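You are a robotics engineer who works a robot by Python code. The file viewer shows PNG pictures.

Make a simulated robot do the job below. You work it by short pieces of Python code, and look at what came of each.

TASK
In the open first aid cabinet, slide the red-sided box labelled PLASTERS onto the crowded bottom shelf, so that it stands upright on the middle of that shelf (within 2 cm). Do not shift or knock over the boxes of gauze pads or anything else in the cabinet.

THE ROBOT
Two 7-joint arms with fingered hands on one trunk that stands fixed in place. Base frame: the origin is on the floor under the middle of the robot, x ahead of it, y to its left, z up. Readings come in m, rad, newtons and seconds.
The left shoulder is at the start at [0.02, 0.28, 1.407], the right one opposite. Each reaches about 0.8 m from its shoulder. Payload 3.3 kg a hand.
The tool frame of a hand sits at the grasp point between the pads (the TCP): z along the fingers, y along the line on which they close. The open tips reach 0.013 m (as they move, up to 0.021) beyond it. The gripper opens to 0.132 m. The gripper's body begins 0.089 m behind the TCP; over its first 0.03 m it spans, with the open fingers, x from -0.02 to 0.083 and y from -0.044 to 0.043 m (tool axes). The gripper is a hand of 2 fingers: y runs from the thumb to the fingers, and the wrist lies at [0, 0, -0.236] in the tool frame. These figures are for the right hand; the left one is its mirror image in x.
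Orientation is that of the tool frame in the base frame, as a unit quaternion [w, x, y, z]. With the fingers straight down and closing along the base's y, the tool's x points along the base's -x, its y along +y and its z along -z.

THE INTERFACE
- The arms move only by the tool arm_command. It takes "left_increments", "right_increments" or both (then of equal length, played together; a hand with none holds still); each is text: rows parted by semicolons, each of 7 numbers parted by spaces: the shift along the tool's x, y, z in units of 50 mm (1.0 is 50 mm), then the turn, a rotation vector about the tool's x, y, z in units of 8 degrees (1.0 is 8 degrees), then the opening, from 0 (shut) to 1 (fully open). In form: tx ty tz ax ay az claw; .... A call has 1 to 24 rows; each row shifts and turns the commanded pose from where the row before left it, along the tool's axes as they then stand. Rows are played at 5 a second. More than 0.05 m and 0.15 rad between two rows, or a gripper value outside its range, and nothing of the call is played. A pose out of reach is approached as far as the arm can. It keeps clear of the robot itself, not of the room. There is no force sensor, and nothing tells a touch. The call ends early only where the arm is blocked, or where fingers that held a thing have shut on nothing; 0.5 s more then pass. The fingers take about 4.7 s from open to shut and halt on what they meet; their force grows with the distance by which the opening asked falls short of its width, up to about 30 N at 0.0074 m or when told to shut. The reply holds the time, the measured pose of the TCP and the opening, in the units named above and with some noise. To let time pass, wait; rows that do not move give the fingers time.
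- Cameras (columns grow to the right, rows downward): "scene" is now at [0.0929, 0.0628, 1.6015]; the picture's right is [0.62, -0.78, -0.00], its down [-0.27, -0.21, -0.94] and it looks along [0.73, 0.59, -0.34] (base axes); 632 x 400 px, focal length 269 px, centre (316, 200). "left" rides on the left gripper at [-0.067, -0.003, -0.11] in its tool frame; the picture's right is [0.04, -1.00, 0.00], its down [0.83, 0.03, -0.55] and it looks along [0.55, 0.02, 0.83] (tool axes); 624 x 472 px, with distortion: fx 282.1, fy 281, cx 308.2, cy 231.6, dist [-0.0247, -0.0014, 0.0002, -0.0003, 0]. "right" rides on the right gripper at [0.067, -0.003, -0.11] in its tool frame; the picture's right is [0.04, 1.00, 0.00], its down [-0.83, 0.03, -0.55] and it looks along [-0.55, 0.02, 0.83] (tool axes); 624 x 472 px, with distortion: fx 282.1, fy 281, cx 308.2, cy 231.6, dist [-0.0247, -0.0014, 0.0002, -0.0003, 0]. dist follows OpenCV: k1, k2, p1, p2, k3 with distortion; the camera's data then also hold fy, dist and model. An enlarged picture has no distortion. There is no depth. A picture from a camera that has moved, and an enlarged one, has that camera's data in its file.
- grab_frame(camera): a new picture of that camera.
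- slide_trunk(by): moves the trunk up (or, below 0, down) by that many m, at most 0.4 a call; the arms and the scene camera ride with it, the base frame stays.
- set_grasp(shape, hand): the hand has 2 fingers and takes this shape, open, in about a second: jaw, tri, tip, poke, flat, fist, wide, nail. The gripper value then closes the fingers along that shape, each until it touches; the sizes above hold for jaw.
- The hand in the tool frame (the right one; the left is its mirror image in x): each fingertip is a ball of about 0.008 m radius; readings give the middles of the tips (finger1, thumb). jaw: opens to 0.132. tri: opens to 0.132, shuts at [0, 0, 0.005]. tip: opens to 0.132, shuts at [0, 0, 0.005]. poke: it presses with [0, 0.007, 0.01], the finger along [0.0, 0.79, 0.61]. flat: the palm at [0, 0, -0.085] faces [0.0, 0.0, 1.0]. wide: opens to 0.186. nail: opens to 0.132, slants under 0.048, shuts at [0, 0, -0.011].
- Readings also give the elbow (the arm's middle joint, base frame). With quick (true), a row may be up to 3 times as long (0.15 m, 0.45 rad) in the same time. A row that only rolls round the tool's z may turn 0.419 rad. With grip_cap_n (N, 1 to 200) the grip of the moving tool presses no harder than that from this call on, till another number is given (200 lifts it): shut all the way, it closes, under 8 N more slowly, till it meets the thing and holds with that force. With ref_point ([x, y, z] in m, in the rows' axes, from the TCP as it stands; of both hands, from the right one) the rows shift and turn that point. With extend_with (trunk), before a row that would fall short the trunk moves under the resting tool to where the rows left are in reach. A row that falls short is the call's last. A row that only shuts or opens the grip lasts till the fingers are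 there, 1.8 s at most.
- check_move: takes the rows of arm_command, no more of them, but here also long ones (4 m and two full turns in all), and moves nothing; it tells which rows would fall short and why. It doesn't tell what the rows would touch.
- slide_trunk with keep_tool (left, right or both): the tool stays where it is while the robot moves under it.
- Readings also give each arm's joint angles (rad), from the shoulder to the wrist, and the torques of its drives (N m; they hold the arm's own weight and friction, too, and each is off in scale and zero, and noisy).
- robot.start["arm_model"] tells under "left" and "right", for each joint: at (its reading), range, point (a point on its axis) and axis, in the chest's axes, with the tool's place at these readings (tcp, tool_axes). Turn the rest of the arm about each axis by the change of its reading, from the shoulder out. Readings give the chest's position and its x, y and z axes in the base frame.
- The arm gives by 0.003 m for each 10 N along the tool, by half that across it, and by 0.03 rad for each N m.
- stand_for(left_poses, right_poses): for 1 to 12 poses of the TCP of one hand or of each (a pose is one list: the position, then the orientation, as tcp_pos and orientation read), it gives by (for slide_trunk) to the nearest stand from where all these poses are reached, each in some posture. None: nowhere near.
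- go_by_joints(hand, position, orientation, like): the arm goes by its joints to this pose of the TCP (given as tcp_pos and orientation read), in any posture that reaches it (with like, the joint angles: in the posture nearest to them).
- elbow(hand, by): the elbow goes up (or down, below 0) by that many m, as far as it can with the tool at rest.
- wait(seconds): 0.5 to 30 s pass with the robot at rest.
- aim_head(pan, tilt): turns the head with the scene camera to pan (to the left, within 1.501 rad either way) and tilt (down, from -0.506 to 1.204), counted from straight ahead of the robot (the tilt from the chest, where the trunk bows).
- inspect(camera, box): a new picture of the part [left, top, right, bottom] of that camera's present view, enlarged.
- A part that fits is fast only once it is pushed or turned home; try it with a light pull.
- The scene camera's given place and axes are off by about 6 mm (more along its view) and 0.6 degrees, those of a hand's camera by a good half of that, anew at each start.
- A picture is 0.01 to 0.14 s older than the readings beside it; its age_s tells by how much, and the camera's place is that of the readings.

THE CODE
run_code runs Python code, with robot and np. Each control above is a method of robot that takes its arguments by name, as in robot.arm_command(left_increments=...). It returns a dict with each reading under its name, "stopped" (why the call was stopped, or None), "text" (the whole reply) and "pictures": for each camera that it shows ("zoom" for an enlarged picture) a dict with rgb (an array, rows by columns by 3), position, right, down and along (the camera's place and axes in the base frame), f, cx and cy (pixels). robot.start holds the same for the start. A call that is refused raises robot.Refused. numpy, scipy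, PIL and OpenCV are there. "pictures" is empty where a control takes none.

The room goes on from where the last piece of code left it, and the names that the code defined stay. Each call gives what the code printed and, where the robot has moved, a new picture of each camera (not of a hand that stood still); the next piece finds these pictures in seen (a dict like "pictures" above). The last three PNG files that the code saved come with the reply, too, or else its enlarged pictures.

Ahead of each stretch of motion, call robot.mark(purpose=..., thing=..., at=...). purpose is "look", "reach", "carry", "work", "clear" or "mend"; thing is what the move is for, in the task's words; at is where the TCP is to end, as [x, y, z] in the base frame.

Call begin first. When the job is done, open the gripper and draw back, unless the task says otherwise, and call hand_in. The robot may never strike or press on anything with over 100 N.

Request:
begin()

```text
The code runs in /workdir/runs/start0.
clock: 0.0
left_tcp_pos: [0.3511, 0.2813, 1.3886]
left_orientation: [-0.001, 0.0, 1.0, 0.0]
left_grip_width: 0.1316
left_shape: jaw
left_fingertips: [[0.0001, 0.0738, 0.0046], [0.0001, -0.0754, 0.0056]]
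left_joint angles: [2.726, 0.398, -2.299, 1.634, -1.463, 0.997, -2.258]
left_joint torques: [9.28, -1.33, 1.77, -4.18, 0.07, -0.03, 0.15]
left_elbow: [0.15, 0.373, 1.654]
right_tcp_pos: [0.4471, -0.1721, 1.359]
right_orientation: [-0.001, 0.0, 1.0, 0.0]
right_grip_width: 0.132
right_shape: jaw
right_fingertips: [[0.0003, 0.074, 0.005], [0.0001, -0.0745, 0.0054]]
right_joint angles: [2.478, -0.08, -2.517, 1.105, -1.18, 1.229, 0.967]
right_joint torques: [10.05, 3.35, 2.38, -3.6, -0.18, -0.01, 0.11]
right_elbow: [0.2174, -0.2409, 1.6216]
trunk travel left (down, up): [-0.688, 0.073]
chest position: [0.0044, 0.0005, 1.4066]
chest axes: [[1.0, 0.0, -0.0043], [0.0, 1.0, -0.0008], [0.0043, 0.0008, 1.0]]
head pan, tilt: [0.674, 0.344]
at 0 s; pictures: scene, right, left
```

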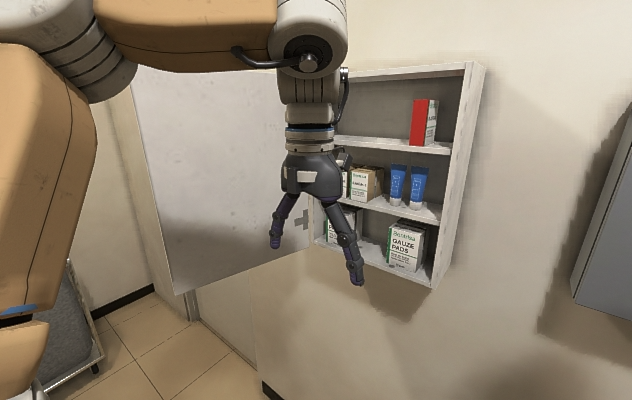

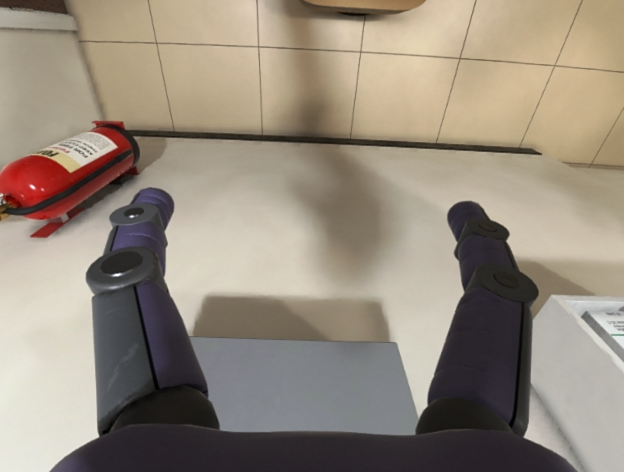

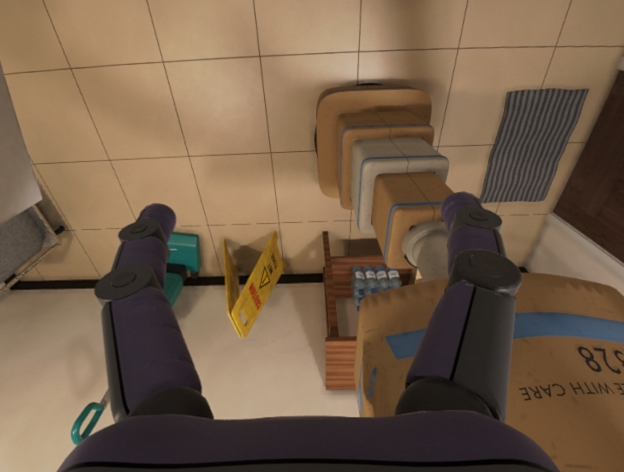

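```python
import json
s=robot.start
print(s.keys())
for k,p in s['pictures'].items():
    print(k,{a:b for a,b in p.items() if a!='rgb'})
print(s['arm_model'])
r=robot.inspect(camera='scene',box=[290,40,510,300])
print(r['text'])
print({a:b for a,b in r['pictures']['zoom'].items() if a!='rgb'})
r1=robot.inspect(camera='scene',box=[380,80,480,170])
r2=robot.inspect(camera='scene',box=[310,190,460,300])
```

```text
dict_keys(['stopped', 'text', 'clock', 'left_tcp_pos', 'left_orientation', 'left_grip_width', 'left_shape', 'left_fingertips', 'left_joint angles', 'left_joint torques', 'left_elbow', 'right_tcp_pos', 'right_orientation', 'right_grip_width', 'right_shape', 'right_fingertips', 'right_joint angles', 'right_joint torques', 'right_elbow', 'trunk travel left (down, up)', 'chest position', 'chest axes', 'head pan, tilt', 'pictures', 'arm_model'])
scene {'position': array([0.0929, 0.0628, 1.6015]), 'right': array([ 0.624 , -0.7814, -0.0016]), 'down': array([-0.2673, -0.2116, -0.9401]), 'along': array([ 0.7343,  0.5871, -0.3409]), 'f': 268.6, 'cx': 316.0, 'cy': 200.0, 'age_s': 0.116}
right {'position': array([ 0.3783, -0.1744,  1.4698]), 'right': array([-0.0415,  0.9991, -0.001 ]), 'down': array([0.8333, 0.0351, 0.5517]), 'along': array([ 0.5513,  0.022 , -0.834 ]), 'f': 282.1, 'cx': 308.2, 'cy': 231.6, 'fy': 281.0, 'dist': array([-0.0247, -0.0014,  0.0002, -0.0003,  0.    ]), 'model': 'radial', 'age_s': 0.129}
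left {'position': array([0.4187, 0.2782, 1.4985]), 'right': array([-0.041 , -0.9992,  0.    ]), 'down': array([-0.8318,  0.0342,  0.554 ]), 'along': array([-0.5536,  0.0227, -0.8325]), 'f': 282.1, 'cx': 308.2, 'cy': 231.6, 'fy': 281.0, 'dist': array([-0.0247, -0.0014,  0.0002, -0.0003,  0.    ]), 'model': 'radial', 'age_s': 0.109}
{'left': {'at': [2.72655, 0.39828, -2.29912, 1.63345, -1.46224, 0.99746, -2.25776], 'range': [[-1.15192, 2.96706], [-0.40143, 2.56563], [-2.56563, 2.56563], [0.03491, 2.51327], [-1.46608, 1.46608], [-2.00713, 2.00713], [-3.00197, 3.00197]], 'point': [[0.0151, 0.2131, 0.0011], [0.0151, 0.2792, 0.0012], [0.0474, 0.313, 0.075], [0.1431, 0.3724, 0.2472], [0.2937, 0.2414, 0.2603], [0.3399, 0.2792, 0.2222], [0.3403, 0.2792, 0.1672]], 'axis': [[0.0, -1.0, -0.0008], [-0.9165, -0.0003, 0.4001], [-0.3688, -0.3872, -0.845], [0.5806, 0.6139, -0.5347], [-0.4136, -0.3434, -0.8433], [-0.6343, 0.7731, -0.0037], [-0.0069, -0.0009, 1.0]], 'slides': [False, False, False, False, False, False, False], 'tcp': [0.3415, 0.2794, -0.0141], 'tool_axes': [[-1.0, -0.0001, -0.0069], [-0.0002, 1.0, 0.0009], [0.0069, 0.0009, -1.0]]}, 'right': {'at': [2.47907, -0.08081, -2.51676, 1.10427, -1.18002, 1.22924, 0.96621], 'range': [[-1.15192, 2.96706], [-0.40143, 2.56563], [-2.56563, 2.56563], [0.03491, 2.51327], [-1.46608, 1.46608], [-2.00713, 2.00713], [-3.00197, 3.00197]], 'point': [[0.0151, -0.2152, 0.0008], [0.0151, -0.2813, 0.0007], [0.0685, -0.2743, 0.0696], [0.2102, -0.2414, 0.2151], [0.3805, -0.1365, 0.2177], [0.4355, -0.1744, 0.1943], [0.4359, -0.1744, 0.1393]], 'axis': [[0.0, -1.0, -0.0008], [0.7906, 0.0005, -0.6124], [0.6104, 0.0801, 0.7881], [-0.5025, 0.8082, 0.3071], [0.2697, -0.1909, 0.9438], [0.5681, 0.8229, 0.0042], [0.0064, 0.0006, -1.0]], 'slides': [False, False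, False, False, False, False, False], 'tcp': [0.4371, -0.1743, -0.042], 'tool_axes': [[-1.0, -0.0004, -0.0064], [-0.0004, 1.0, 0.0006], [0.0064, 0.0006, -1.0]]}}
1.54 times; it has an f, cx and cy of its own
{'position': array([0.0929, 0.0628, 1.6015]), 'right': array([ 0.624 , -0.7814, -0.0016]), 'down': array([-0.2673, -0.2116, -0.9401]), 'along': array([ 0.7343,  0.5871, -0.3409]), 'f': 413.2, 'cx': 186.8, 'cy': 246.2, 'age_s': 0.116}
at 0 s; pictures: 002_zoom.png, 003_zoom.png, 004_zoom.png
```

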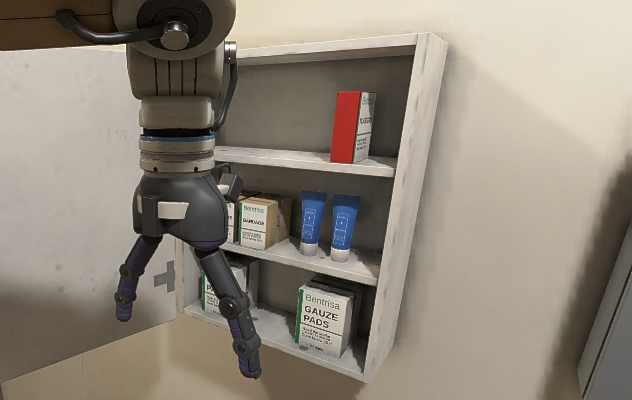

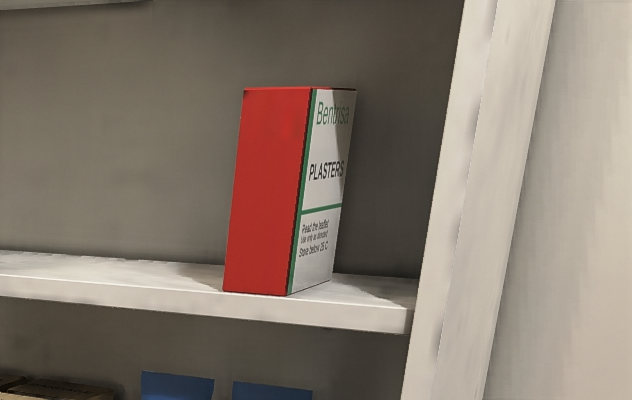

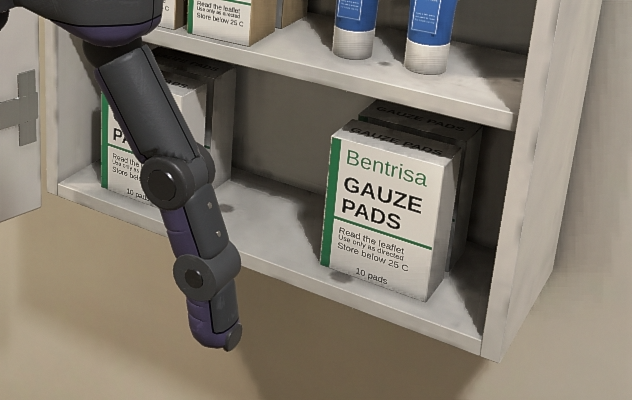

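```python
import cv2
from PIL import Image
from scipy.spatial.transform import Rotation as Rot
def ray(p,uv):
    u,v=uv
    if 'dist' in p and p['dist'] is not None:
        K=np.array([[p['f'],0,p['cx']],[0,p.get('fy',p['f']),p['cy']],[0,0,1]])
        x,y=cv2.undistortPoints(np.array([[[u,v]]],float),K,np.array(p['dist'],float))[0,0]
    else:
        x=(u-p['cx'])/p['f']; y=(v-p['cy'])/p.get('fy',p['f'])
    d=x*np.array(p['right'])+y*np.array(p['down'])+np.array(p['along'])
    return np.array(p['position']),d/np.linalg.norm(d)
def proj(p,X):
    X=np.atleast_2d(X)-np.array(p['position'])
    c=np.stack([X@p['right'],X@p['down'],X@p['along']],1)
    K=np.array([[p['f'],0,p['cx']],[0,p.get('fy',p['f']),p['cy']],[0,0,1]])
    d=np.array(p['dist'],float) if p.get('dist') is not None else np.zeros(5)
    return cv2.projectPoints(c,np.zeros(3),np.zeros(3),K,d)[0][:,0]
def tri(obs):
    A=np.zeros((3,3));b=np.zeros(3);rs=[]
    for p,uv in obs:
        o,d=ray(p,uv);M=np.eye(3)-np.outer(d,d);A+=M;b+=M@o;rs.append((o,M))
    X=np.linalg.solve(A,b)
    return X,[float(np.linalg.norm(M@(X-o))) for o,M in rs]
def hit(p,uv,ax,val):
    o,d=ray(p,uv);return o+d*(val-o[ax])/d[ax]
Z0=r['pictures']['zoom'];Z1=r1['pictures']['zoom'];Z2=r2['pictures']['zoom']
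S0=s['pictures']['scene'];R0=s['pictures']['right'];L0=s['pictures']['left']
r3=robot.inspect(camera='right',box=[480,260,624,472]); Z3=r3['pictures']['zoom']
r4=robot.inspect(camera='scene',box=[120,150,400,400]); Z4=r4['pictures']['zoom']
for Z in (Z1,Z2,Z3,Z4): print({a:b for a,b in Z.items() if a!='rgb'})
```

```text
{'position': array([0.0929, 0.0628, 1.6015]), 'right': array([ 0.624 , -0.7814, -0.0016]), 'down': array([-0.2673, -0.2116, -0.9401]), 'along': array([ 0.7343,  0.5871, -0.3409]), 'f': 1193.7, 'cx': -190.7, 'cy': 533.3, 'age_s': 0.116}
{'position': array([0.0929, 0.0628, 1.6015]), 'right': array([ 0.624 , -0.7814, -0.0016]), 'down': array([-0.2673, -0.2116, -0.9401]), 'along': array([ 0.7343,  0.5871, -0.3409]), 'f': 976.7, 'cx': 65.1, 'cy': 36.4, 'age_s': 0.116}
{'position': array([ 0.3783, -0.1744,  1.4698]), 'right': array([-0.0415,  0.9991, -0.001 ]), 'down': array([0.8333, 0.0351, 0.5517]), 'along': array([ 0.5513,  0.022 , -0.834 ]), 'f': 581.1, 'cx': -80.0, 'cy': -59.4, 'age_s': 0.129}
{'position': array([0.0929, 0.0628, 1.6015]), 'right': array([ 0.624 , -0.7814, -0.0016]), 'down': array([-0.2673, -0.2116, -0.9401]), 'along': array([ 0.7343,  0.5871, -0.3409]), 'f': 429.7, 'cx': 405.6, 'cy': 80.0, 'age_s': 0.116}
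at 0 s; pictures: 005_zoom.png, 006_zoom.png
```

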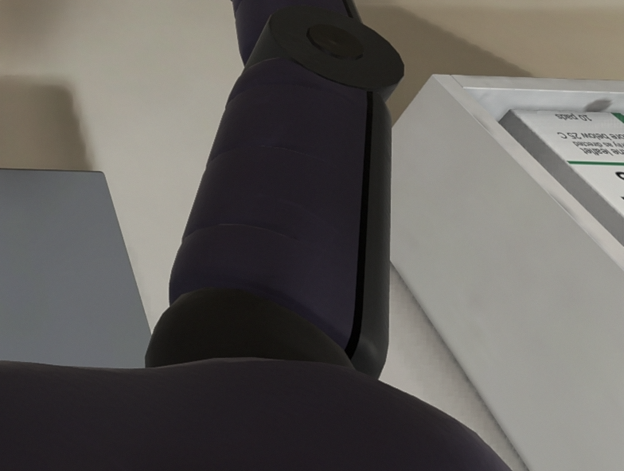

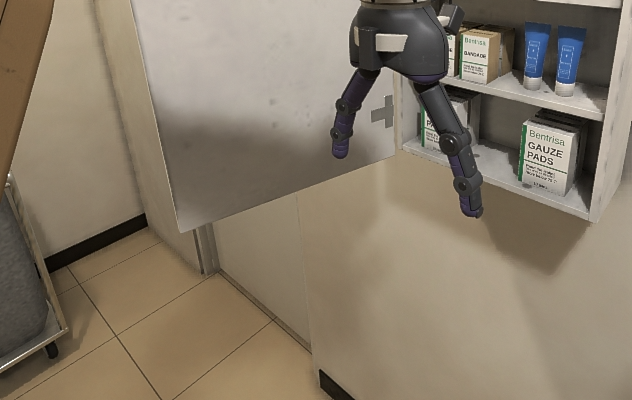

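```python
np.set_printoptions(precision=4,suppress=True)
print(tri([(Z2,(500,361)),(Z3,(433,74))]))
print(tri([(Z2,(427,302)),(Z3,(511,109))]))
# wall base from right camera
for uv in [(140,131),(350,139),(535,149)]: print('wall',hit(R0,uv,2,0))
C=tri([(Z2,(500,361)),(Z3,(433,74))])[0]
for uv in [(48,193),(500,361),(545,280)]: print(hit(Z2,uv,2,C[2]))
for uv in [(180,232),(393,156)]: print('door',hit(Z4,uv,2,C[2]))
print(hit(Z3,(620,82),2,C[2]))
```

```text
(array([0.6401, 0.1625, 1.2107]), [0.0026337825525804648, 0.0026337825525806972])
(array([0.6576, 0.2145, 1.2213]), [0.0021092294026758118, 0.0021092294026757983])
wall [ 0.7683 -1.0188  0.    ]
wall [0.768  0.0555 0.    ]
wall [ 0.7707  1.0473 -0.    ]
[0.6338 0.5134 1.2107]
[0.6445 0.1637 1.2107]
[0.7536 0.1648 1.2107]
door [0.2742 0.5987 1.2107]
door [0.6082 0.504  1.2107]
[0.6385 0.2817 1.2107]
at 0 s; pictures: none, as the robot has not moved
```

```python
xf=0.640
for n,Z,uv in [('BR out',Z2,(500,361)),('BR in shelf top',Z2,(483,339)),('BR in bottom',Z2,(481,355)),('BL in shelf top',Z2,(58,183)),('BL out',Z2,(48,193)),
 ('mid shelf R top',Z2,(515,113)),('mid shelf R bottom',Z2,(513,131)),('top shelf R top',Z1,(408,309)),('top shelf R bot',Z1,(405,334)),('top shelf L top',Z1,(0,274)),
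 ('top out R',Z0,(430,33)),('top in R',Z0,(416,45)),
 ('box BL',Z1,(223,292)),('box BR',Z1,(286,296)),('box TL',Z1,(244,88)),('box TR',Z1,(312,87))]:
    print(n,hit(Z,uv,0,xf))
zt=hit(Z1,(408,309),0,xf+0.003)[2]
print(zt)
for uv in [(223,292),(286,296),(331,281)]: print(hit(Z1,uv,2,zt))
zb=hit(Z2,(483,339),0,xf)[2]
for uv in [(319,264),(427,302),(445,276),(467,248),(102,188),(230,178)]: print('g',hit(Z2,uv,2,zb))
```

```text
BR out [0.64   0.1628 1.214 ]
BR in shelf top [0.64   0.1743 1.2245]
BR in bottom [0.64   0.1739 1.213 ]
BL in shelf top [0.64   0.5079 1.2191]
BL out [0.64   0.5185 1.2063]
mid shelf R top [0.64   0.1779 1.3744]
mid shelf R bottom [0.64   0.1774 1.3635]
top shelf R top [0.64   0.1799 1.5192]
top shelf R bot [0.64   0.1795 1.5088]
top shelf L top [0.64   0.3745 1.5175]
top out R [0.64   0.1671 1.6647]
top in R [0.64   0.1788 1.6539]
box BL [0.64   0.2583 1.519 ]
box BR [0.64   0.2302 1.5199]
box TL [0.64   0.2595 1.6063]
box TR [0.64   0.2309 1.6064]
1.5187691280145816
[0.6418 0.259  1.5188]
[0.6474 0.2324 1.5188]
[0.7086 0.2309 1.5188]
g [0.6541 0.2879 1.2245]
g [0.6565 0.2143 1.2245]
g [0.6934 0.2152 1.2245]
g [0.7381 0.2147 1.2245]
g [0.6476 0.4691 1.2245]
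g [0.7252 0.3979 1.2245]
at 0 s; pictures: none, as the robot has not moved
```

```python
def q2R(q): return Rot.from_quat([q[1],q[2],q[3],q[0]])
def R2q(R):
    q=R.as_quat();return [float(q[3]),float(q[0]),float(q[1]),float(q[2])]
def rows_from(p0,R0_,poses):
    out=[];p=np.array(p0,float);R=R0_
    for (pn,Rn,g) in poses:
        t=R.inv().apply(np.array(pn)-p)/0.05
        a=(R.inv()*Rn).as_rotvec()/np.radians(8)
        out.append(' '.join('%.4f'%v for v in list(t)+list(a)+[g]))
        p=np.array(pn,float);R=Rn
    return '; '.join(out)
def Rp(pitch_deg,yaw_deg=0):  # fingers ahead, pitched down by pitch
    return Rot.from_euler('z',yaw_deg,degrees=True)*Rot.from_euler('y',90+pitch_deg,degrees=True)
print(Rp(0).as_matrix())
AM=s['arm_model']['left']
def fk(q,chest=s):
    R=np.eye(3);t=np.zeros(3);pts=[]
    for i in range(7):
        p=np.array(AM['point'][i]);a=np.array(AM['axis'][i]);a/=np.linalg.norm(a)
        pts.append(R@p+t)
        Ri=Rot.from_rotvec(a*(q[i]-AM['at'][i])).as_matrix()
        t=t+R@(p-Ri@p);R=R@Ri
    tcp=R@np.array(AM['tcp'])+t;Rt=R@np.array(AM['tool_axes']).T
    Rc=np.array(chest['chest axes']).T;pc=np.array(chest['chest position'])
    return Rc@tcp+pc,Rc@Rt,np.array(pts)@Rc.T+pc
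print(fk(s['left_joint angles']))
from scipy.optimize import least_squares
lo,hi=np.array(AM['range']).T
def ik(p,R,q0,w=0.002):
    def f(q):
        t,Rt,_=fk(q)
        return np.r_[t-p,0.3*Rot.from_matrix(R.as_matrix().T@Rt).as_rotvec(),w*(q-q0)]
    o=least_squares(f,np.clip(q0,lo+1e-4,hi-1e-4),bounds=(lo,hi))
    return o.x,np.linalg.norm(o.fun[:6])
p0=np.array(s['left_tcp_pos']);Rs=q2R(s['left_orientation'])
pre=np.array([0.56,0.245,1.563])
N=14
poses=[(p0+(pre-p0)*k/N,Rp(90*(1-k/N)),1-0.5*k/N) for k in range(1,N+1)]
print(robot.check_move(left_increments=rows_from(p0,Rs,poses))['text'])
more=[([0.665,0.245,1.563],Rp(0),.5),([0.56,0.245,1.57],Rp(0),.5),([0.56,0.29,1.42],Rp(0),.5),([0.56,0.342,1.275],Rp(0),.5),([0.69,0.342,1.27],Rp(0),.5)]
print(robot.check_move(left_increments=rows_from(p0,Rs,poses+more))['text'])
q=np.array(s['left_joint angles'])
for p,R,g in poses+more:
    q,e=ik(np.array(p),R,q);print(np.array(p),q,round(e,4),fk(q)[2][3])
```

```text
[[ 0.  0.  1.]
 [ 0.  1.  0.]
 [-1.  0.  0.]]
(array([0.3457, 0.28  , 1.3905]), array([[-1.    , -0.0001,  0.0019],
       [ 0.    ,  1.    ,  0.0012],
       [-0.0019,  0.0012, -1.    ]]), array([[0.0195, 0.2136, 1.4075],
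       [0.0195, 0.2797, 1.4075],
       [0.0522, 0.3135, 1.4811],
       [0.1487, 0.373 , 1.6528],
       [0.2993, 0.2419, 1.6652],
       [0.3453, 0.2798, 1.6269],
       [0.3454, 0.2798, 1.5719]]))
every row is in reach
left fingertips at the last pose, as now bent (base frame): [[0.563, 0.318, 1.564], [0.563, 0.169, 1.564]]
left hand would fall short: row 18, 19 (row 18: joint 3, 7 at its end (1 is at the shoulder); short by 0.115 m and 0.0 rad; another posture of the arm reaches the last pose; with extend_with the robot looks for a place from which the rows are in reach)
left fingertips at the last pose, as now bent (base frame): [[0.694, 0.415, 1.271], [0.694, 0.266, 1.271]]
[0.366  0.2787 1.4011] [ 2.7435  0.4243 -2.2638  1.6414 -1.4197  0.9113 -2.2013] 0.0 [0.1428 0.3797 1.6533]
[0.3809 0.2761 1.4135] [ 2.7703  0.457  -2.222   1.6773 -1.3802  0.8224 -2.1333] 0.0 [0.1342 0.3879 1.6539]
[0.3959 0.2735 1.426 ] [ 2.7928  0.4869 -2.1873  1.717  -1.341   0.7289 -2.0712] 0.0 [0.1268 0.3955 1.6538]
[0.4108 0.2709 1.4384] [ 2.811   0.5139 -2.1593  1.7594 -1.3024  0.6301 -2.0147] 0.0 [0.1207 0.4023 1.6531]
[0.4257 0.2683 1.4509] [ 2.8246  0.5378 -2.1379  1.8036 -1.2648  0.5252 -1.9638] 0.0 [0.116  0.4083 1.6519]
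[0.4406 0.2657 1.4633] [ 2.8332  0.5583 -2.1227  1.848  -1.2282  0.4136 -1.9183] 0.0 [0.1128 0.4134 1.6504]
[0.4556 0.2631 1.4758] [ 2.8364  0.5749 -2.1137  1.8913 -1.1927  0.2948 -1.8784] 0.0 [0.1111 0.4176 1.6487]
[0.4705 0.2606 1.4883] [ 2.8335  0.5874 -2.1106  1.9318 -1.1579  0.1684 -1.8443] 0.0 [0.1112 0.4208 1.6468]
[0.4854 0.258  1.5007] [ 2.8237  0.5954 -2.1129  1.9675 -1.1233  0.0342 -1.8167] 0.0 [0.1132 0.4229 1.6448]
[0.5003 0.2554 1.5132] [ 2.8065  0.5988 -2.1203  1.9963 -1.0877 -0.1074 -1.7967] 0.0 [0.1173 0.4238 1.6426]
[0.5152 0.2528 1.5256] [ 2.7811  0.5979 -2.1322  2.016  -1.0491 -0.2556 -1.7861] 0.0 [0.1235 0.4237 1.6399]
[0.5302 0.2502 1.5381] [ 2.747   0.5935 -2.1477  2.0244 -1.0037 -0.4086 -1.7885] 0.0 [0.1319 0.4228 1.6366]
[0.5451 0.2476 1.5505] [ 2.7044  0.587  -2.1662  2.0197 -0.9447 -0.5638 -1.8096] 0.0 [0.1423 0.4214 1.6321]
[0.56  0.245 1.563] [ 2.6547  0.5802 -2.1895  2.0006 -0.8585 -0.7168 -1.8594] 0.0 [0.1541 0.42   1.6261]
[0.665 0.245 1.563] [ 2.4479  0.4394 -2.2908  1.5288 -0.4963 -0.581  -2.1445] 0.0 [0.2084 0.3843 1.605 ]
[0.56  0.245 1.57 ] [ 2.7132  0.544  -2.2631  1.9886 -0.8079 -0.6793 -1.8386] 0.0 [0.1444 0.4117 1.6368]
[0.56 0.29 1.42] [ 2.4322  0.7772 -2.5656  2.2024 -0.068  -1.1143 -2.4394] 0.0002 [0.18   0.4729 1.5576]
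[0.56  0.342 1.275] [ 1.9757  0.9201 -2.5656  2.0174  0.5448 -0.9746 -3.002 ] 0.0479 [0.2024 0.502  1.4598]
[0.69  0.342 1.27 ] [ 1.7101  0.6502 -2.4855  1.3919  0.5716 -0.7632 -2.8051] 0.0 [0.2626 0.4422 1.4186]
at 0 s; pictures: scene
```

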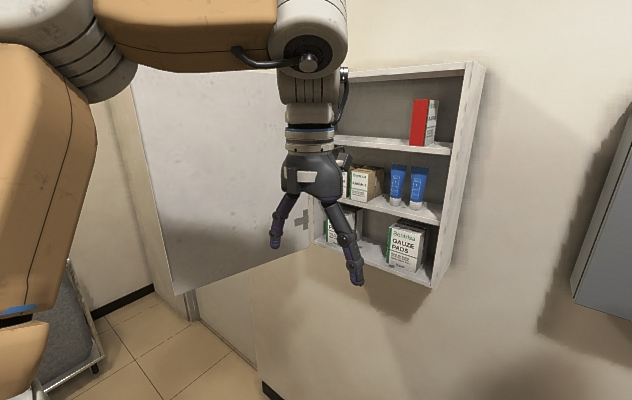

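```python
rng=np.random.default_rng(0)
sols=[]
for i in range(60):
    q0=lo+(hi-lo)*rng.random(7)
    q,e=ik(pre,Rp(0),q0,w=0.0005)
    if e<1e-3: sols.append(q)
sols.sort(key=lambda q:q[2])
qs=np.array(s['left_joint angles'])
path=[np.array(m[0]) for m in more]
for q in sols:
    qq=q.copy();mm=9;ym=0;pp=pre;em=0
    for pn in path:
        for k in range(1,4):
            qq,e=ik(pp+(pn-pp)*k/3,Rp(0),qq);em=max(em,e);mm=min(mm,np.min(np.minimum(qq-lo,hi-qq)));ym=max(ym,fk(qq)[2][3][1])
        pp=pn
    T=np.array([fk(qs+(q-qs)*a)[0] for a in np.linspace(0,1,20)])
    print(np.round(q,2),np.round(fk(q)[2][3],2),'err %.3f margin %.2f elbow y %.2f'%(em,mm,ym),np.round(T.min(0),2),np.round(T.max(0),2))
```

```text
[ 2.67  0.57 -2.22  2.   -0.84 -0.71 -1.85] [0.15 0.42 1.63] err 0.048 margin 0.00 elbow y 0.50 [0.35 0.25 1.39] [0.56 0.31 1.56]
[ 2.53  0.65 -1.99  1.99 -0.98 -0.76 -1.93] [0.17 0.44 1.6 ] err 0.048 margin 0.00 elbow y 0.50 [0.35 0.24 1.38] [0.56 0.3  1.56]
[ 2.21  0.72 -1.53  1.97 -1.22 -0.85 -2.07] [0.21 0.45 1.55] err 0.048 margin 0.00 elbow y 0.52 [0.35 0.24 1.38] [0.56 0.28 1.56]
[ 2.17  0.72 -1.47  1.96 -1.25 -0.87 -2.09] [0.22 0.45 1.54] err 0.048 margin 0.00 elbow y 0.52 [0.35 0.23 1.37] [0.56 0.28 1.56]
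[ 1.87  0.66 -1.03  1.93 -1.47 -0.98 -2.21] [0.25 0.44 1.49] err 0.048 margin 0.00 elbow y 0.52 [0.35 0.2  1.37] [0.56 0.28 1.56]
[ 1.87  0.66 -1.03  1.93 -1.47 -0.98 -2.21] [0.25 0.44 1.49] err 0.048 margin 0.00 elbow y 0.52 [0.35 0.2  1.37] [0.56 0.28 1.56]
[ 1.37  0.3  -0.79  1.93  1.47 -1.64  0.93] [0.3  0.35 1.37] err 0.000 margin 0.00 elbow y 0.33 [ 0.35 -0.12  1.37] [0.56 0.28 1.77]
[ 1.37  0.3  -0.79  1.93  1.47 -1.64  0.93] [0.3  0.35 1.37] err 0.000 margin 0.00 elbow y 0.33 [ 0.35 -0.12  1.37] [0.56 0.28 1.77]
[ 1.37  0.3  -0.79  1.93  1.47 -1.64  0.93] [0.3  0.35 1.37] err 0.000 margin 0.00 elbow y 0.33 [ 0.35 -0.12  1.37] [0.56 0.28 1.77]
[ 1.24  0.25 -0.59  1.99  1.01 -1.59  1.19] [0.3  0.34 1.34] err 0.000 margin 0.06 elbow y 0.33 [ 0.35 -0.14  1.36] [0.56 0.28 1.74]
[ 1.23  0.24 -0.57  1.99  0.96 -1.58  1.22] [0.3  0.33 1.33] err 0.000 margin 0.08 elbow y 0.32 [ 0.35 -0.14  1.36] [0.56 0.28 1.74]
[ 1.19  0.22 -0.49  2.01  0.76 -1.57  1.34] [0.3  0.33 1.32] err 0.000 margin 0.13 elbow y 0.32 [ 0.35 -0.14  1.35] [0.56 0.28 1.73]
[ 1.15  0.19 -0.41  2.02  0.56 -1.56  1.46] [0.29 0.32 1.31] err 0.000 margin 0.20 elbow y 0.32 [ 0.35 -0.14  1.35] [0.56 0.28 1.72]
[ 1.13  0.16 -0.34  2.03  0.37 -1.56  1.57] [0.29 0.32 1.31] err 0.000 margin 0.26 elbow y 0.31 [ 0.35 -0.14  1.35] [0.56 0.28 1.71]
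[ 1.13  0.16 -0.34  2.03  0.37 -1.56  1.57] [0.29 0.32 1.31] err 0.000 margin 0.26 elbow y 0.31 [ 0.35 -0.14  1.35] [0.56 0.28 1.71]
[ 1.13  0.16 -0.33  2.03  0.36 -1.56  1.58] [0.29 0.32 1.31] err 0.000 margin 0.26 elbow y 0.31 [ 0.35 -0.14  1.35] [0.56 0.28 1.71]
[ 1.12  0.14 -0.28  2.03  0.23 -1.56  1.65] [0.29 0.31 1.3 ] err 0.000 margin 0.31 elbow y 0.31 [ 0.35 -0.14  1.35] [0.56 0.28 1.7 ]
[ 1.1   0.07 -0.13  2.03 -0.18 -1.56  1.9 ] [0.29 0.3  1.3 ] err 0.000 margin 0.31 elbow y 0.32 [ 0.35 -0.14  1.35] [0.56 0.28 1.69]
[ 1.1   0.07 -0.13  2.03 -0.19 -1.56  1.9 ] [0.29 0.3  1.3 ] err 0.000 margin 0.31 elbow y 0.32 [ 0.35 -0.14  1.35] [0.56 0.28 1.69]
[ 1.1   0.05 -0.09  2.03 -0.29 -1.56  1.96] [0.29 0.29 1.3 ] err 0.000 margin 0.31 elbow y 0.33 [ 0.35 -0.14  1.35] [0.56 0.28 1.69]
[ 1.1   0.04 -0.07  2.03 -0.32 -1.56  1.98] [0.29 0.29 1.3 ] err 0.000 margin 0.31 elbow y 0.33 [ 0.35 -0.14  1.35] [0.56 0.28 1.68]
[ 1.1   0.04 -0.06  2.03 -0.36 -1.56  2.  ] [0.29 0.29 1.3 ] err 0.000 margin 0.31 elbow y 0.33 [ 0.35 -0.13  1.35] [0.56 0.28 1.68]
[ 1.12  0.    0.01  2.02 -0.55 -1.56  2.11] [0.29 0.28 1.3 ] err 0.000 margin 0.31 elbow y 0.35 [ 0.35 -0.13  1.35] [0.56 0.28 1.68]
[ 1.12 -0.01  0.02  2.02 -0.59 -1.56  2.14] [0.29 0.28 1.31] err 0.000 margin 0.31 elbow y 0.35 [ 0.35 -0.13  1.35] [0.56 0.28 1.68]
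[ 1.14 -0.04  0.09  2.01 -0.77 -1.57  2.25] [0.3  0.27 1.31] err 0.000 margin 0.31 elbow y 0.36 [ 0.35 -0.12  1.35] [0.56 0.28 1.67]
[ 1.16 -0.07  0.15  1.99 -0.94 -1.58  2.35] [0.3  0.26 1.32] err 0.000 margin 0.31 elbow y 0.37 [ 0.35 -0.12  1.36] [0.56 0.28 1.67]
[ 1.16 -0.07  0.15  1.99 -0.94 -1.58  2.35] [0.3  0.26 1.32] err 0.000 margin 0.31 elbow y 0.37 [ 0.35 -0.12  1.36] [0.56 0.28 1.67]
[ 1.26 -0.19  0.35  1.93 -1.47 -1.64  2.65] [0.3  0.23 1.35] err 0.000 margin 0.23 elbow y 0.39 [ 0.35 -0.09  1.37] [0.56 0.28 1.67]
[-0.48  2.57  0.94  2.   -0.85 -0.71 -1.86] [0.15 0.42 1.63] err 0.034 margin 0.00 elbow y 0.51 [0.35 0.22 1.28] [0.56 0.61 1.58]
[-0.48  2.57  0.94  2.   -0.85 -0.71 -1.86] [0.15 0.42 1.63] err 0.034 margin 0.00 elbow y 0.51 [0.35 0.22 1.28] [0.56 0.61 1.58]
[-0.48  2.57  0.94  2.   -0.85 -0.71 -1.86] [0.15 0.42 1.63] err 0.034 margin 0.00 elbow y 0.51 [0.35 0.22 1.28] [0.56 0.61 1.58]
[-0.48  2.57  0.94  2.   -0.85 -0.71 -1.86] [0.15 0.42 1.63] err 0.034 margin 0.00 elbow y 0.51 [0.35 0.22 1.28] [0.56 0.61 1.58]
[-0.48  2.57  0.94  2.   -0.85 -0.71 -1.86] [0.15 0.42 1.63] err 0.034 margin 0.00 elbow y 0.51 [0.35 0.22 1.28] [0.56 0.61 1.58]
[-0.48  2.57  0.94  2.   -0.85 -0.72 -1.86] [0.15 0.42 1.63] err 0.034 margin 0.00 elbow y 0.51 [0.35 0.22 1.28] [0.56 0.61 1.58]
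[-0.49  2.56  0.95  2.   -0.86 -0.72 -1.86] [0.15 0.42 1.63] err 0.034 margin 0.00 elbow y 0.51 [0.35 0.22 1.28] [0.56 0.61 1.58]
[-0.56  2.52  1.07  1.99 -0.93 -0.74 -1.9 ] [0.16 0.43 1.61] err 0.034 margin 0.00 elbow y 0.51 [0.35 0.22 1.28] [0.56 0.6  1.58]
[-0.6   2.5   1.13  1.99 -0.96 -0.75 -1.92] [0.17 0.43 1.61] err 0.034 margin 0.00 elbow y 0.51 [0.35 0.21 1.28] [0.56 0.6  1.58]
[-0.6   2.5   1.13  1.99 -0.96 -0.75 -1.92] [0.17 0.43 1.61] err 0.034 margin 0.00 elbow y 0.51 [0.35 0.21 1.28] [0.56 0.6  1.58]
at 0 s; pictures: none, as the robot has not moved
```

```python
def ease(N,ramp=0.25):
    t=(np.arange(N)+0.5)/N
    v=np.minimum(1,np.minimum(t,1-t)/ramp)
    return np.cumsum(v)/v.sum()
pre=np.array([0.57,0.245,1.563])
poses=[(p0+(pre-p0)*a,Rp(90*(1-a)),1-0.52*a) for a in ease(16)]
rows=rows_from(p0,Rs,poses)
c=robot.check_move(left_increments=rows);print(c['text'])
if 'every row is in reach' in c['text']:
    robot.mark(purpose='reach',thing='red-sided box labelled PLASTERS',at=[0.668,0.245,1.563])
    m1=robot.arm_command(left_increments=rows);print(m1['text'])
```

```text
every row is in reach
left fingertips at the last pose, as now bent (base frame): [[0.573, 0.318, 1.564], [0.573, 0.169, 1.564]]
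clock: 4.5
left_tcp_pos: [0.5674, 0.2441, 1.5625]
left_orientation: [0.707, -0.002, 0.707, 0.001]
left_grip_width: 0.0631
left_shape: jaw
left_fingertips: [[0.0, 0.0389, 0.0048], [-0.0007, -0.0397, 0.0049]]
left_joint angles: [2.541, 0.627, -2.011, 1.974, -0.967, -0.749, -1.916]
left_joint torques: [10.3, -2.37, 3.33, -4.26, 0.5, -0.75, 0.15]
left_elbow: [0.1711, 0.4273, 1.6025]
right_tcp_pos: [0.4471, -0.1719, 1.3593]
right_orientation: [-0.001, 0.0, 1.0, -0.001]
right_grip_width: 0.132
right_shape: jaw
right_fingertips: [[0.0003, 0.074, 0.005], [0.0001, -0.0745, 0.0054]]
right_joint angles: [2.48, -0.087, -2.525, 1.1, -1.178, 1.239, 0.962]
right_joint torques: [9.94, 2.98, 2.69, -3.67, -0.15, -0.05, 0.11]
right_elbow: [0.2171, -0.2366, 1.6233]
left joints allow a turn about the tool's z of: [1.222, -5.236]
trunk travel left (down, up): [-0.688, 0.073]
chest position: [0.0065, 0.0005, 1.4051]
chest axes: [[1.0, 0.0, -0.0044], [0.0, 1.0, -0.0008], [0.0044, 0.0008, 1.0]]
head pan, tilt: [0.674, 0.344]
at 4 s; pictures: scene, left
```

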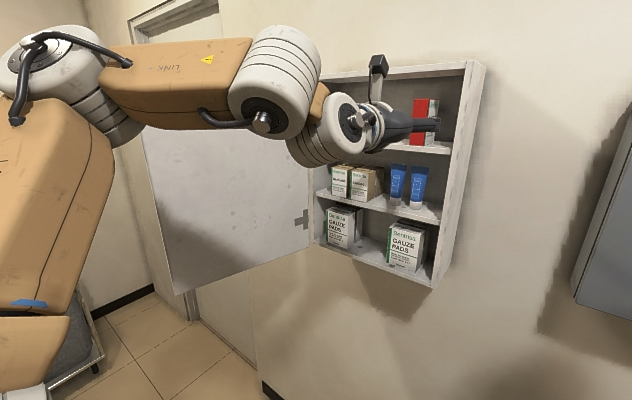

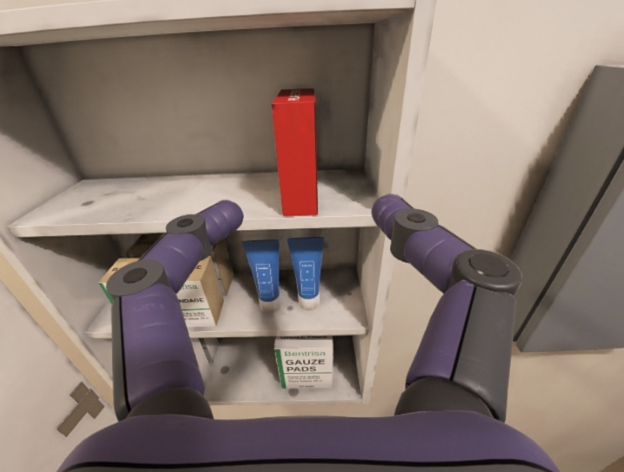

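```python
L1=seen['left'];S1=seen['scene']
print({a:b for a,b in L1.items() if a!='rgb'})
print({a:b for a,b in S1.items() if a!='rgb'})
def zoom(cam,box,name=None,scale=2):
    Z=robot.inspect(camera=cam,box=box)['pictures']['zoom']
    Z=dict(Z)
    if scale!=1:
        im=Image.fromarray(Z['rgb']);im=im.resize((im.width*scale,im.height*scale),Image.BICUBIC)
        Z['rgb']=np.array(im)
        for k in ('f','cx','cy'): Z[k]=Z[k]*scale
    if name: Image.fromarray(Z['rgb']).save(name+'.png')
    return Z
A1=zoom('left',[200,70,400,240],'A1')
A2=zoom('left',[170,290,390,420],'A2')
A3=zoom('scene',[300,185,460,295],'A3')
```

```text
{'position': array([0.4586, 0.2411, 1.6306]), 'right': array([ 0.0045, -0.9992, -0.0398]), 'down': array([-0.5525,  0.0307, -0.833 ]), 'along': array([ 0.8336,  0.0257, -0.5518]), 'f': 282.1, 'cx': 308.2, 'cy': 231.6, 'fy': 281.0, 'dist': array([-0.0247, -0.0014,  0.0002, -0.0003,  0.    ]), 'model': 'radial', 'age_s': 0.128}
{'position': array([0.093 , 0.0629, 1.6008]), 'right': array([ 0.624 , -0.7814, -0.0016]), 'down': array([-0.2673, -0.2116, -0.9401]), 'along': array([ 0.7342,  0.5871, -0.3409]), 'f': 268.6, 'cx': 316.0, 'cy': 200.0, 'age_s': 0.136}
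at 4 s; pictures: A1.png, A2.png, A3.png
```

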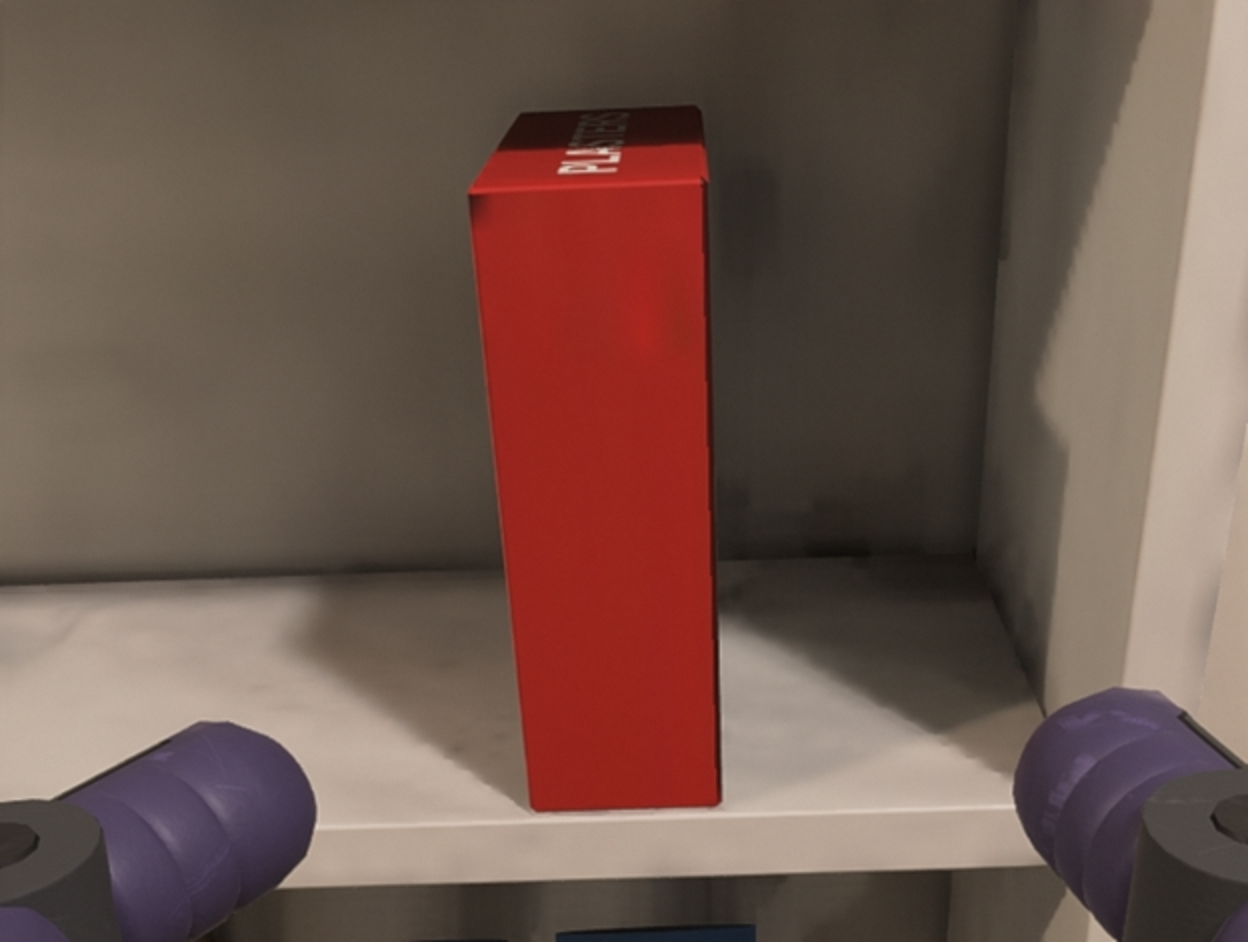

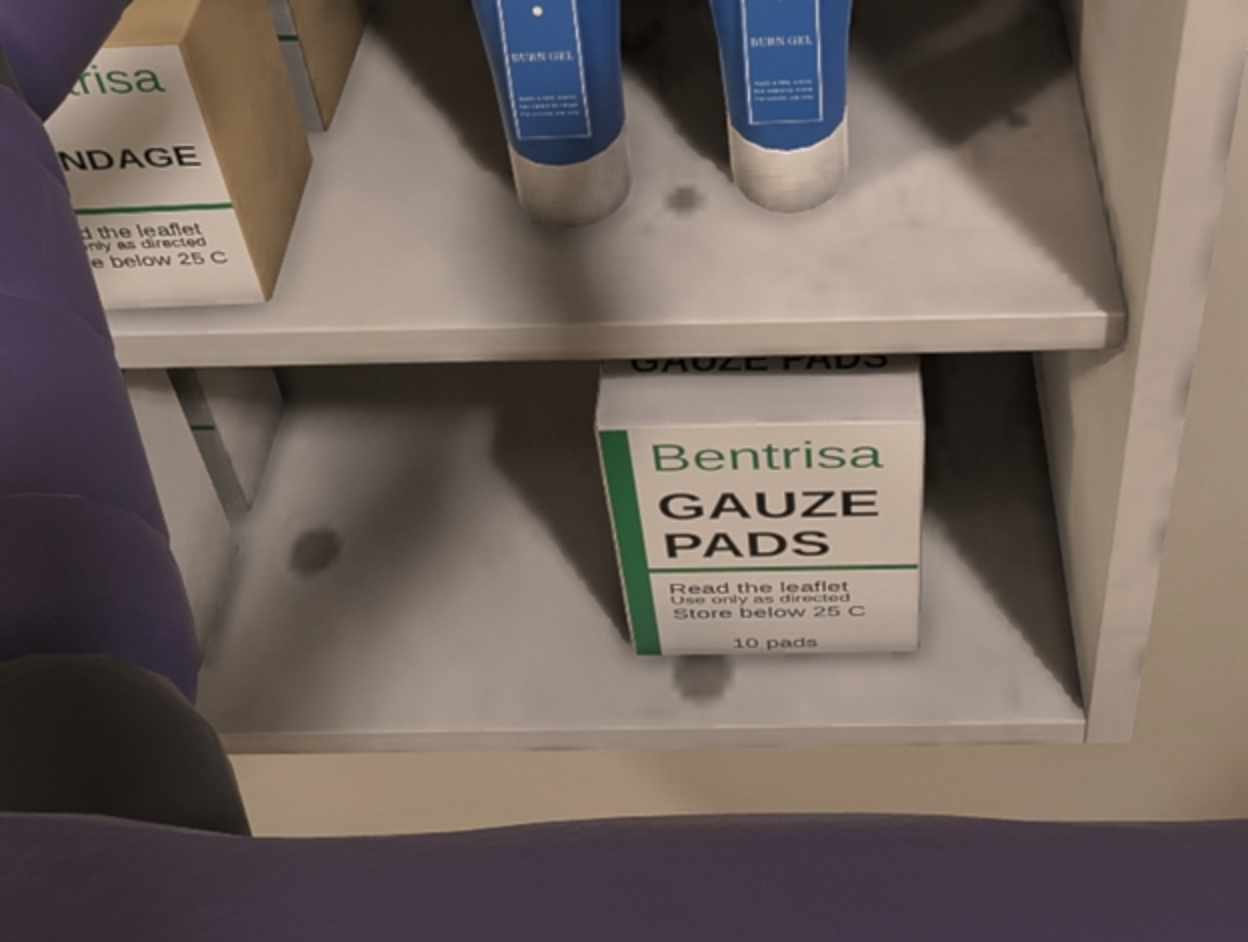

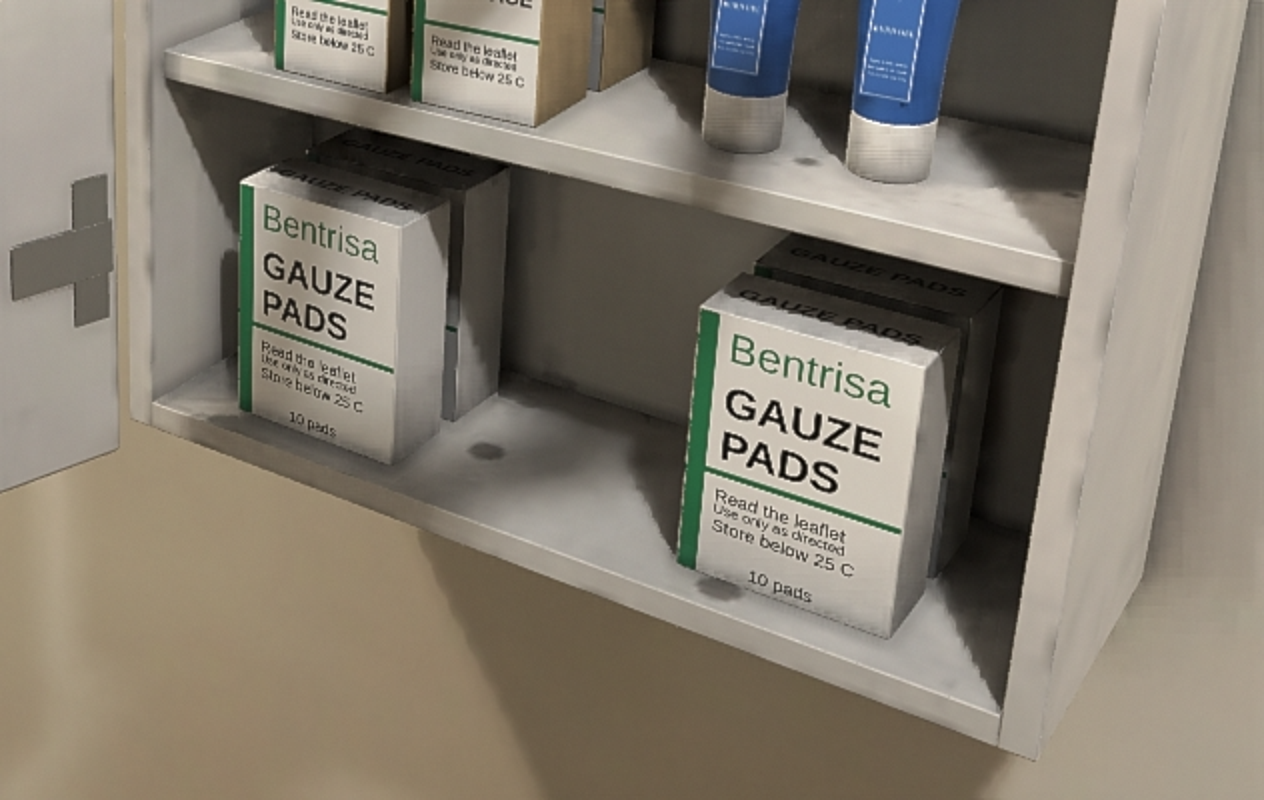

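```python
for n,o in [('boxBL',[(A1,(531,811)),(Z1,(223,292))]),('boxBR',[(A1,(718,806)),(Z1,(286,296))]),('boxTL',[(A1,(469,192)),(Z1,(244,88))]),('boxTR',[(A1,(704,180)),(Z1,(312,87))]),('boxTRback',[(A1,(699,105)),(Z1,(357,89))]),
 ('cabBR',[(A2,(1132,742)),(A3,(1036,761)),(Z3,(433,74))]),('shelfBR',[(A2,(1085,719)),(A3,(1001,714))]),('gR BL',[(A2,(635,656)),(A3,(677,562))]),('gR BR',[(A2,(918,651)),(A3,(889,638))]),
 ('gR TL',[(A2,(596,430)),(A3,(699,307))]),('gR TR',[(A2,(923,422)),(A3,(926,368))]),('spot',[(A2,(315,552)),(A3,(486,451))]),('gL mid',[(A2,(249,508)),(A3,(455,421))]),('gLback',[(A2,(283,402)),(A3,(498,393))]),('band',[(A2,(266,302)),(A3,(534,126))])]:
    X,e=tri(o);print(n,X,np.round(e,4))
# model fit
names=['xf','yR','yL','zb','zt','xb','bx','byL','byR','bh','bd','gx','gRL','gRR','gh','gLx','gLR','gLL','t','xs']
x0=dict(xf=.64,yR=.176,yL=.508,zb=1.222,zt=1.519,xb=.75,bx=.645,byL=.259,byR=.231,bh=.087,bd=.062,gx=.655,gRL=.288,gRR=.214,gh=.1,gLx=.655,gLR=.398,gLL=.47,t=.012,xs=.643)
def adj(p,e):
    q=dict(p);M=np.array([p['right'],p['down'],p['along']]).T
    M2=M@Rot.from_rotvec(e[3:]).as_matrix()
    q['position']=np.array(p['position'])+M@e[:3];q['right'],q['down'],q['along']=M2.T
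    return q
def tipsW(m):
    return np.array(m['left_tcp_pos'])+q2R(m['left_orientation']).apply(np.array(m['left_fingertips']))
T1=tipsW(m1)
print(proj(A1,T1))
OBS=[('l',A1,(531,811),'bx,byL,zt'),('l',A1,(719,806),'bx,byR,zt'),('l',A1,(469,192),'bx,byL,zt+bh'),('l',A1,(706,180),'bx,byR,zt+bh'),('l',A1,(699,105),'bx+bd,byR,zt+bh'),('l',A1,(519,113),'bx+bd,byL,zt+bh'),
('s',Z1,(223,292),'bx,byL,zt'),('s',Z1,(286,296),'bx,byR,zt'),('s',Z1,(244,88),'bx,byL,zt+bh'),('s',Z1,(312,87),'bx,byR,zt+bh'),('s',Z1,(357,89),'bx+bd,byR,zt+bh'),('s',Z1,(331,281),'bx+bd,byR,zt'),
('l',A1,(977,553),'xb,yR,zt'),('l',L1,(82,180),'xb,yL,zt'),('l',L1,(9,227),'xs,yL,zt'),
('l',A2,(1132,742),'xf,yR-t,zb-t'),('s',A3,(1036,761),'xf,yR-t,zb-t'),('r',Z3,(433,74),'xf,yR-t,zb-t'),
('l',A2,(1085,719),'xf,yR,zb'),('s',A3,(1001,714),'xf,yR,zb'),('s',A3,(152,403),'xf,yL,zb'),('s',Z0,(416,45),None),
('l',A2,(635,656),'gx,gRL,zb'),('s',A3,(677,562),'gx,gRL,zb'),('l',A2,(918,651),'gx,gRR,zb'),('s',A3,(889,638),'gx,gRR,zb'),('r',Z3,(511,109),'gx,gRR,zb'),
('l',A2,(596,430),'gx,gRL,zb+gh'),('s',A3,(699,307),'gx,gRL,zb+gh'),('l',A2,(923,422),'gx,gRR,zb+gh'),('s',A3,(926,368),'gx,gRR,zb+gh'),
('s',A3,(239,408),'gLx,gLL,zb'),('s',A3,(391,464),'gLx,gLR,zb'),('s',A3,(240,182),'gLx,gLL,zb+gh'),('s',A3,(400,227),'gLx,gLR,zb+gh')]
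OBS=[o for o in OBS if o[3]]
def fit(OBS,extra=None):
    def f(v):
        d=dict(zip(names,v));E=v[len(names):].reshape(3,6);res=[]
        for c,p,uv,ex in OBS:
            X=np.array(eval(ex,{},d)) if isinstance(ex,str) else ex
            q=adj(p,E['slr'.index(c)])
            res+=list((proj(q,X)[0]-uv)/p['f']/0.002)
        sg=np.array([[.004,.004,.007,.007,.007,.007],[.0025,.0025,.004,.004,.004,.004],[.0025,.0025,.004,.004,.004,.004]])
        return np.r_[res,(E/sg).ravel(),(v[:len(names)]-[x0[n] for n in names])/0.1]
    o=least_squares(f,np.r_[[x0[n] for n in names],np.zeros(18)],x_scale=0.01)
    sd=np.sqrt(np.diag(np.linalg.inv(o.jac.T@o.jac)))
    for n,v,e in zip(names,o.x,sd): print('%s %.4f (%.4f)'%(n,v,e),end='; ')
    print();print(o.x[len(names):].reshape(3,6));print(np.round(o.fun[:2*len(OBS)],1))
    return dict(zip(names,o.x)),o.x[len(names):].reshape(3,6)
M,E=fit(OBS)
# finger widths
tcp=np.array(m1['left_tcp_pos'])
for n,uv,h in [('distal L',(186,223),.010),('distal L out',(166,227),.010),('distal R',(415,218),.010),('distal R out',(438,221),.010),('mid L',(136,275),.013),('mid L out',(107,285),.013),('mid R',(487,265),.013),('mid R out',(522,275),.013)]:
    print(n,hit(L1,uv,2,tcp[2]+h)-tcp)
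A4=zoom('scene',[360,85,460,165],'A4')
A5=zoom('left',[90,170,540,440],'A5')
```

```text
boxBL [0.6578 0.2661 1.5157] [0.0014 0.0014]
boxBR [0.6584 0.2376 1.5158] [0.0021 0.0021]
boxTL [0.648  0.2641 1.6041] [0.0028 0.0028]
boxTR [0.6564 0.2376 1.6037] [0.0033 0.0033]
boxTRback [0.726  0.2377 1.6035] [0.0029 0.0029]
cabBR [0.6508 0.1693 1.2031] [0.0043 0.0045 0.0056]
shelfBR [0.6588 0.1809 1.2095] [0.0023 0.0023]
gR BL [0.675  0.2969 1.2106] [0.0013 0.0013]
gR BR [0.6754 0.2221 1.2108] [0.0021 0.0021]
gR TL [0.6728 0.2968 1.312 ] [0.0007 0.0007]
gR TR [0.6736 0.2221 1.3124] [0.0018 0.0018]
spot [0.7059 0.391  1.2081] [0.0003 0.0003]
gL mid [0.7197 0.4136 1.2078] [0.0005 0.0005]
gLback [0.7561 0.4142 1.2052] [0.0005 0.0005]
band [0.6683 0.3598 1.3641] [0. 0.]
[[ 222.5465  842.7364]
 [1136.4421  802.8326]]
xf 0.6493 (0.0035); yR 0.1823 (0.0024); yL 0.5156 (0.0048); zb 1.2138 (0.0042); zt 1.5109 (0.0025); xb 0.7615 (0.0045); bx 0.6616 (0.0037); byL 0.2678 (0.0025); byR 0.2384 (0.0024); bh 0.0897 (0.0011); bd 0.0704 (0.0024); gx 0.6669 (0.0036); gRL 0.2969 (0.0028); gRR 0.2230 (0.0025); gh 0.0987 (0.0013); gLx 0.6646 (0.0042); gLR 0.4119 (0.0039); gLL 0.4843 (0.0046); t 0.0120 (0.0005); xs 0.6600 (0.0036); 
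[[-0.0013  0.0029  0.0086  0.0033  0.0015  0.0104]
 [-0.      0.0003 -0.005  -0.0054  0.0017  0.    ]
 [-0.0009  0.0017  0.0008 -0.0016 -0.0011  0.0017]]
[ 0.6  0.2  0.3 -0.1  0.1 -0.6 -0.3  0.1 -0.3  0.3 -0.5  0.3 -0.2  0.1
 -0.   0.6 -0.1  0.3 -0.1  0.2  0.4 -0.4  0.4 -0.5 -0.1  0.4  0.6  0.6
 -0.7 -1.  -0.3  0.1 -0.1  0.1 -0.1  0.1  0.5  0.2 -0.2 -0.1  0.8 -0.6
  0.2 -0.2 -0.3  0.2  0.4 -0.2 -0.2  0.3  0.   0.1 -0.1 -0.1 -0.  -0.2
 -0.   0.3 -0.4  0.1  0.   0.2  0.2 -0.  -0.1  0.  -0.1 -0.2]
distal L [-0.0119  0.0495  0.01  ]
distal L out [-0.0145  0.0567  0.01  ]
distal R [-0.0136 -0.0422  0.01  ]
distal R out [-0.0164 -0.0502  0.01  ]
mid L [-0.0464  0.0512  0.013 ]
mid L out [-0.0504  0.0578  0.013 ]
mid R [-0.0462 -0.0527  0.013 ]
mid R out [-0.0508 -0.0601  0.013 ]
at 4 s; pictures: A4.png, A5.png
```

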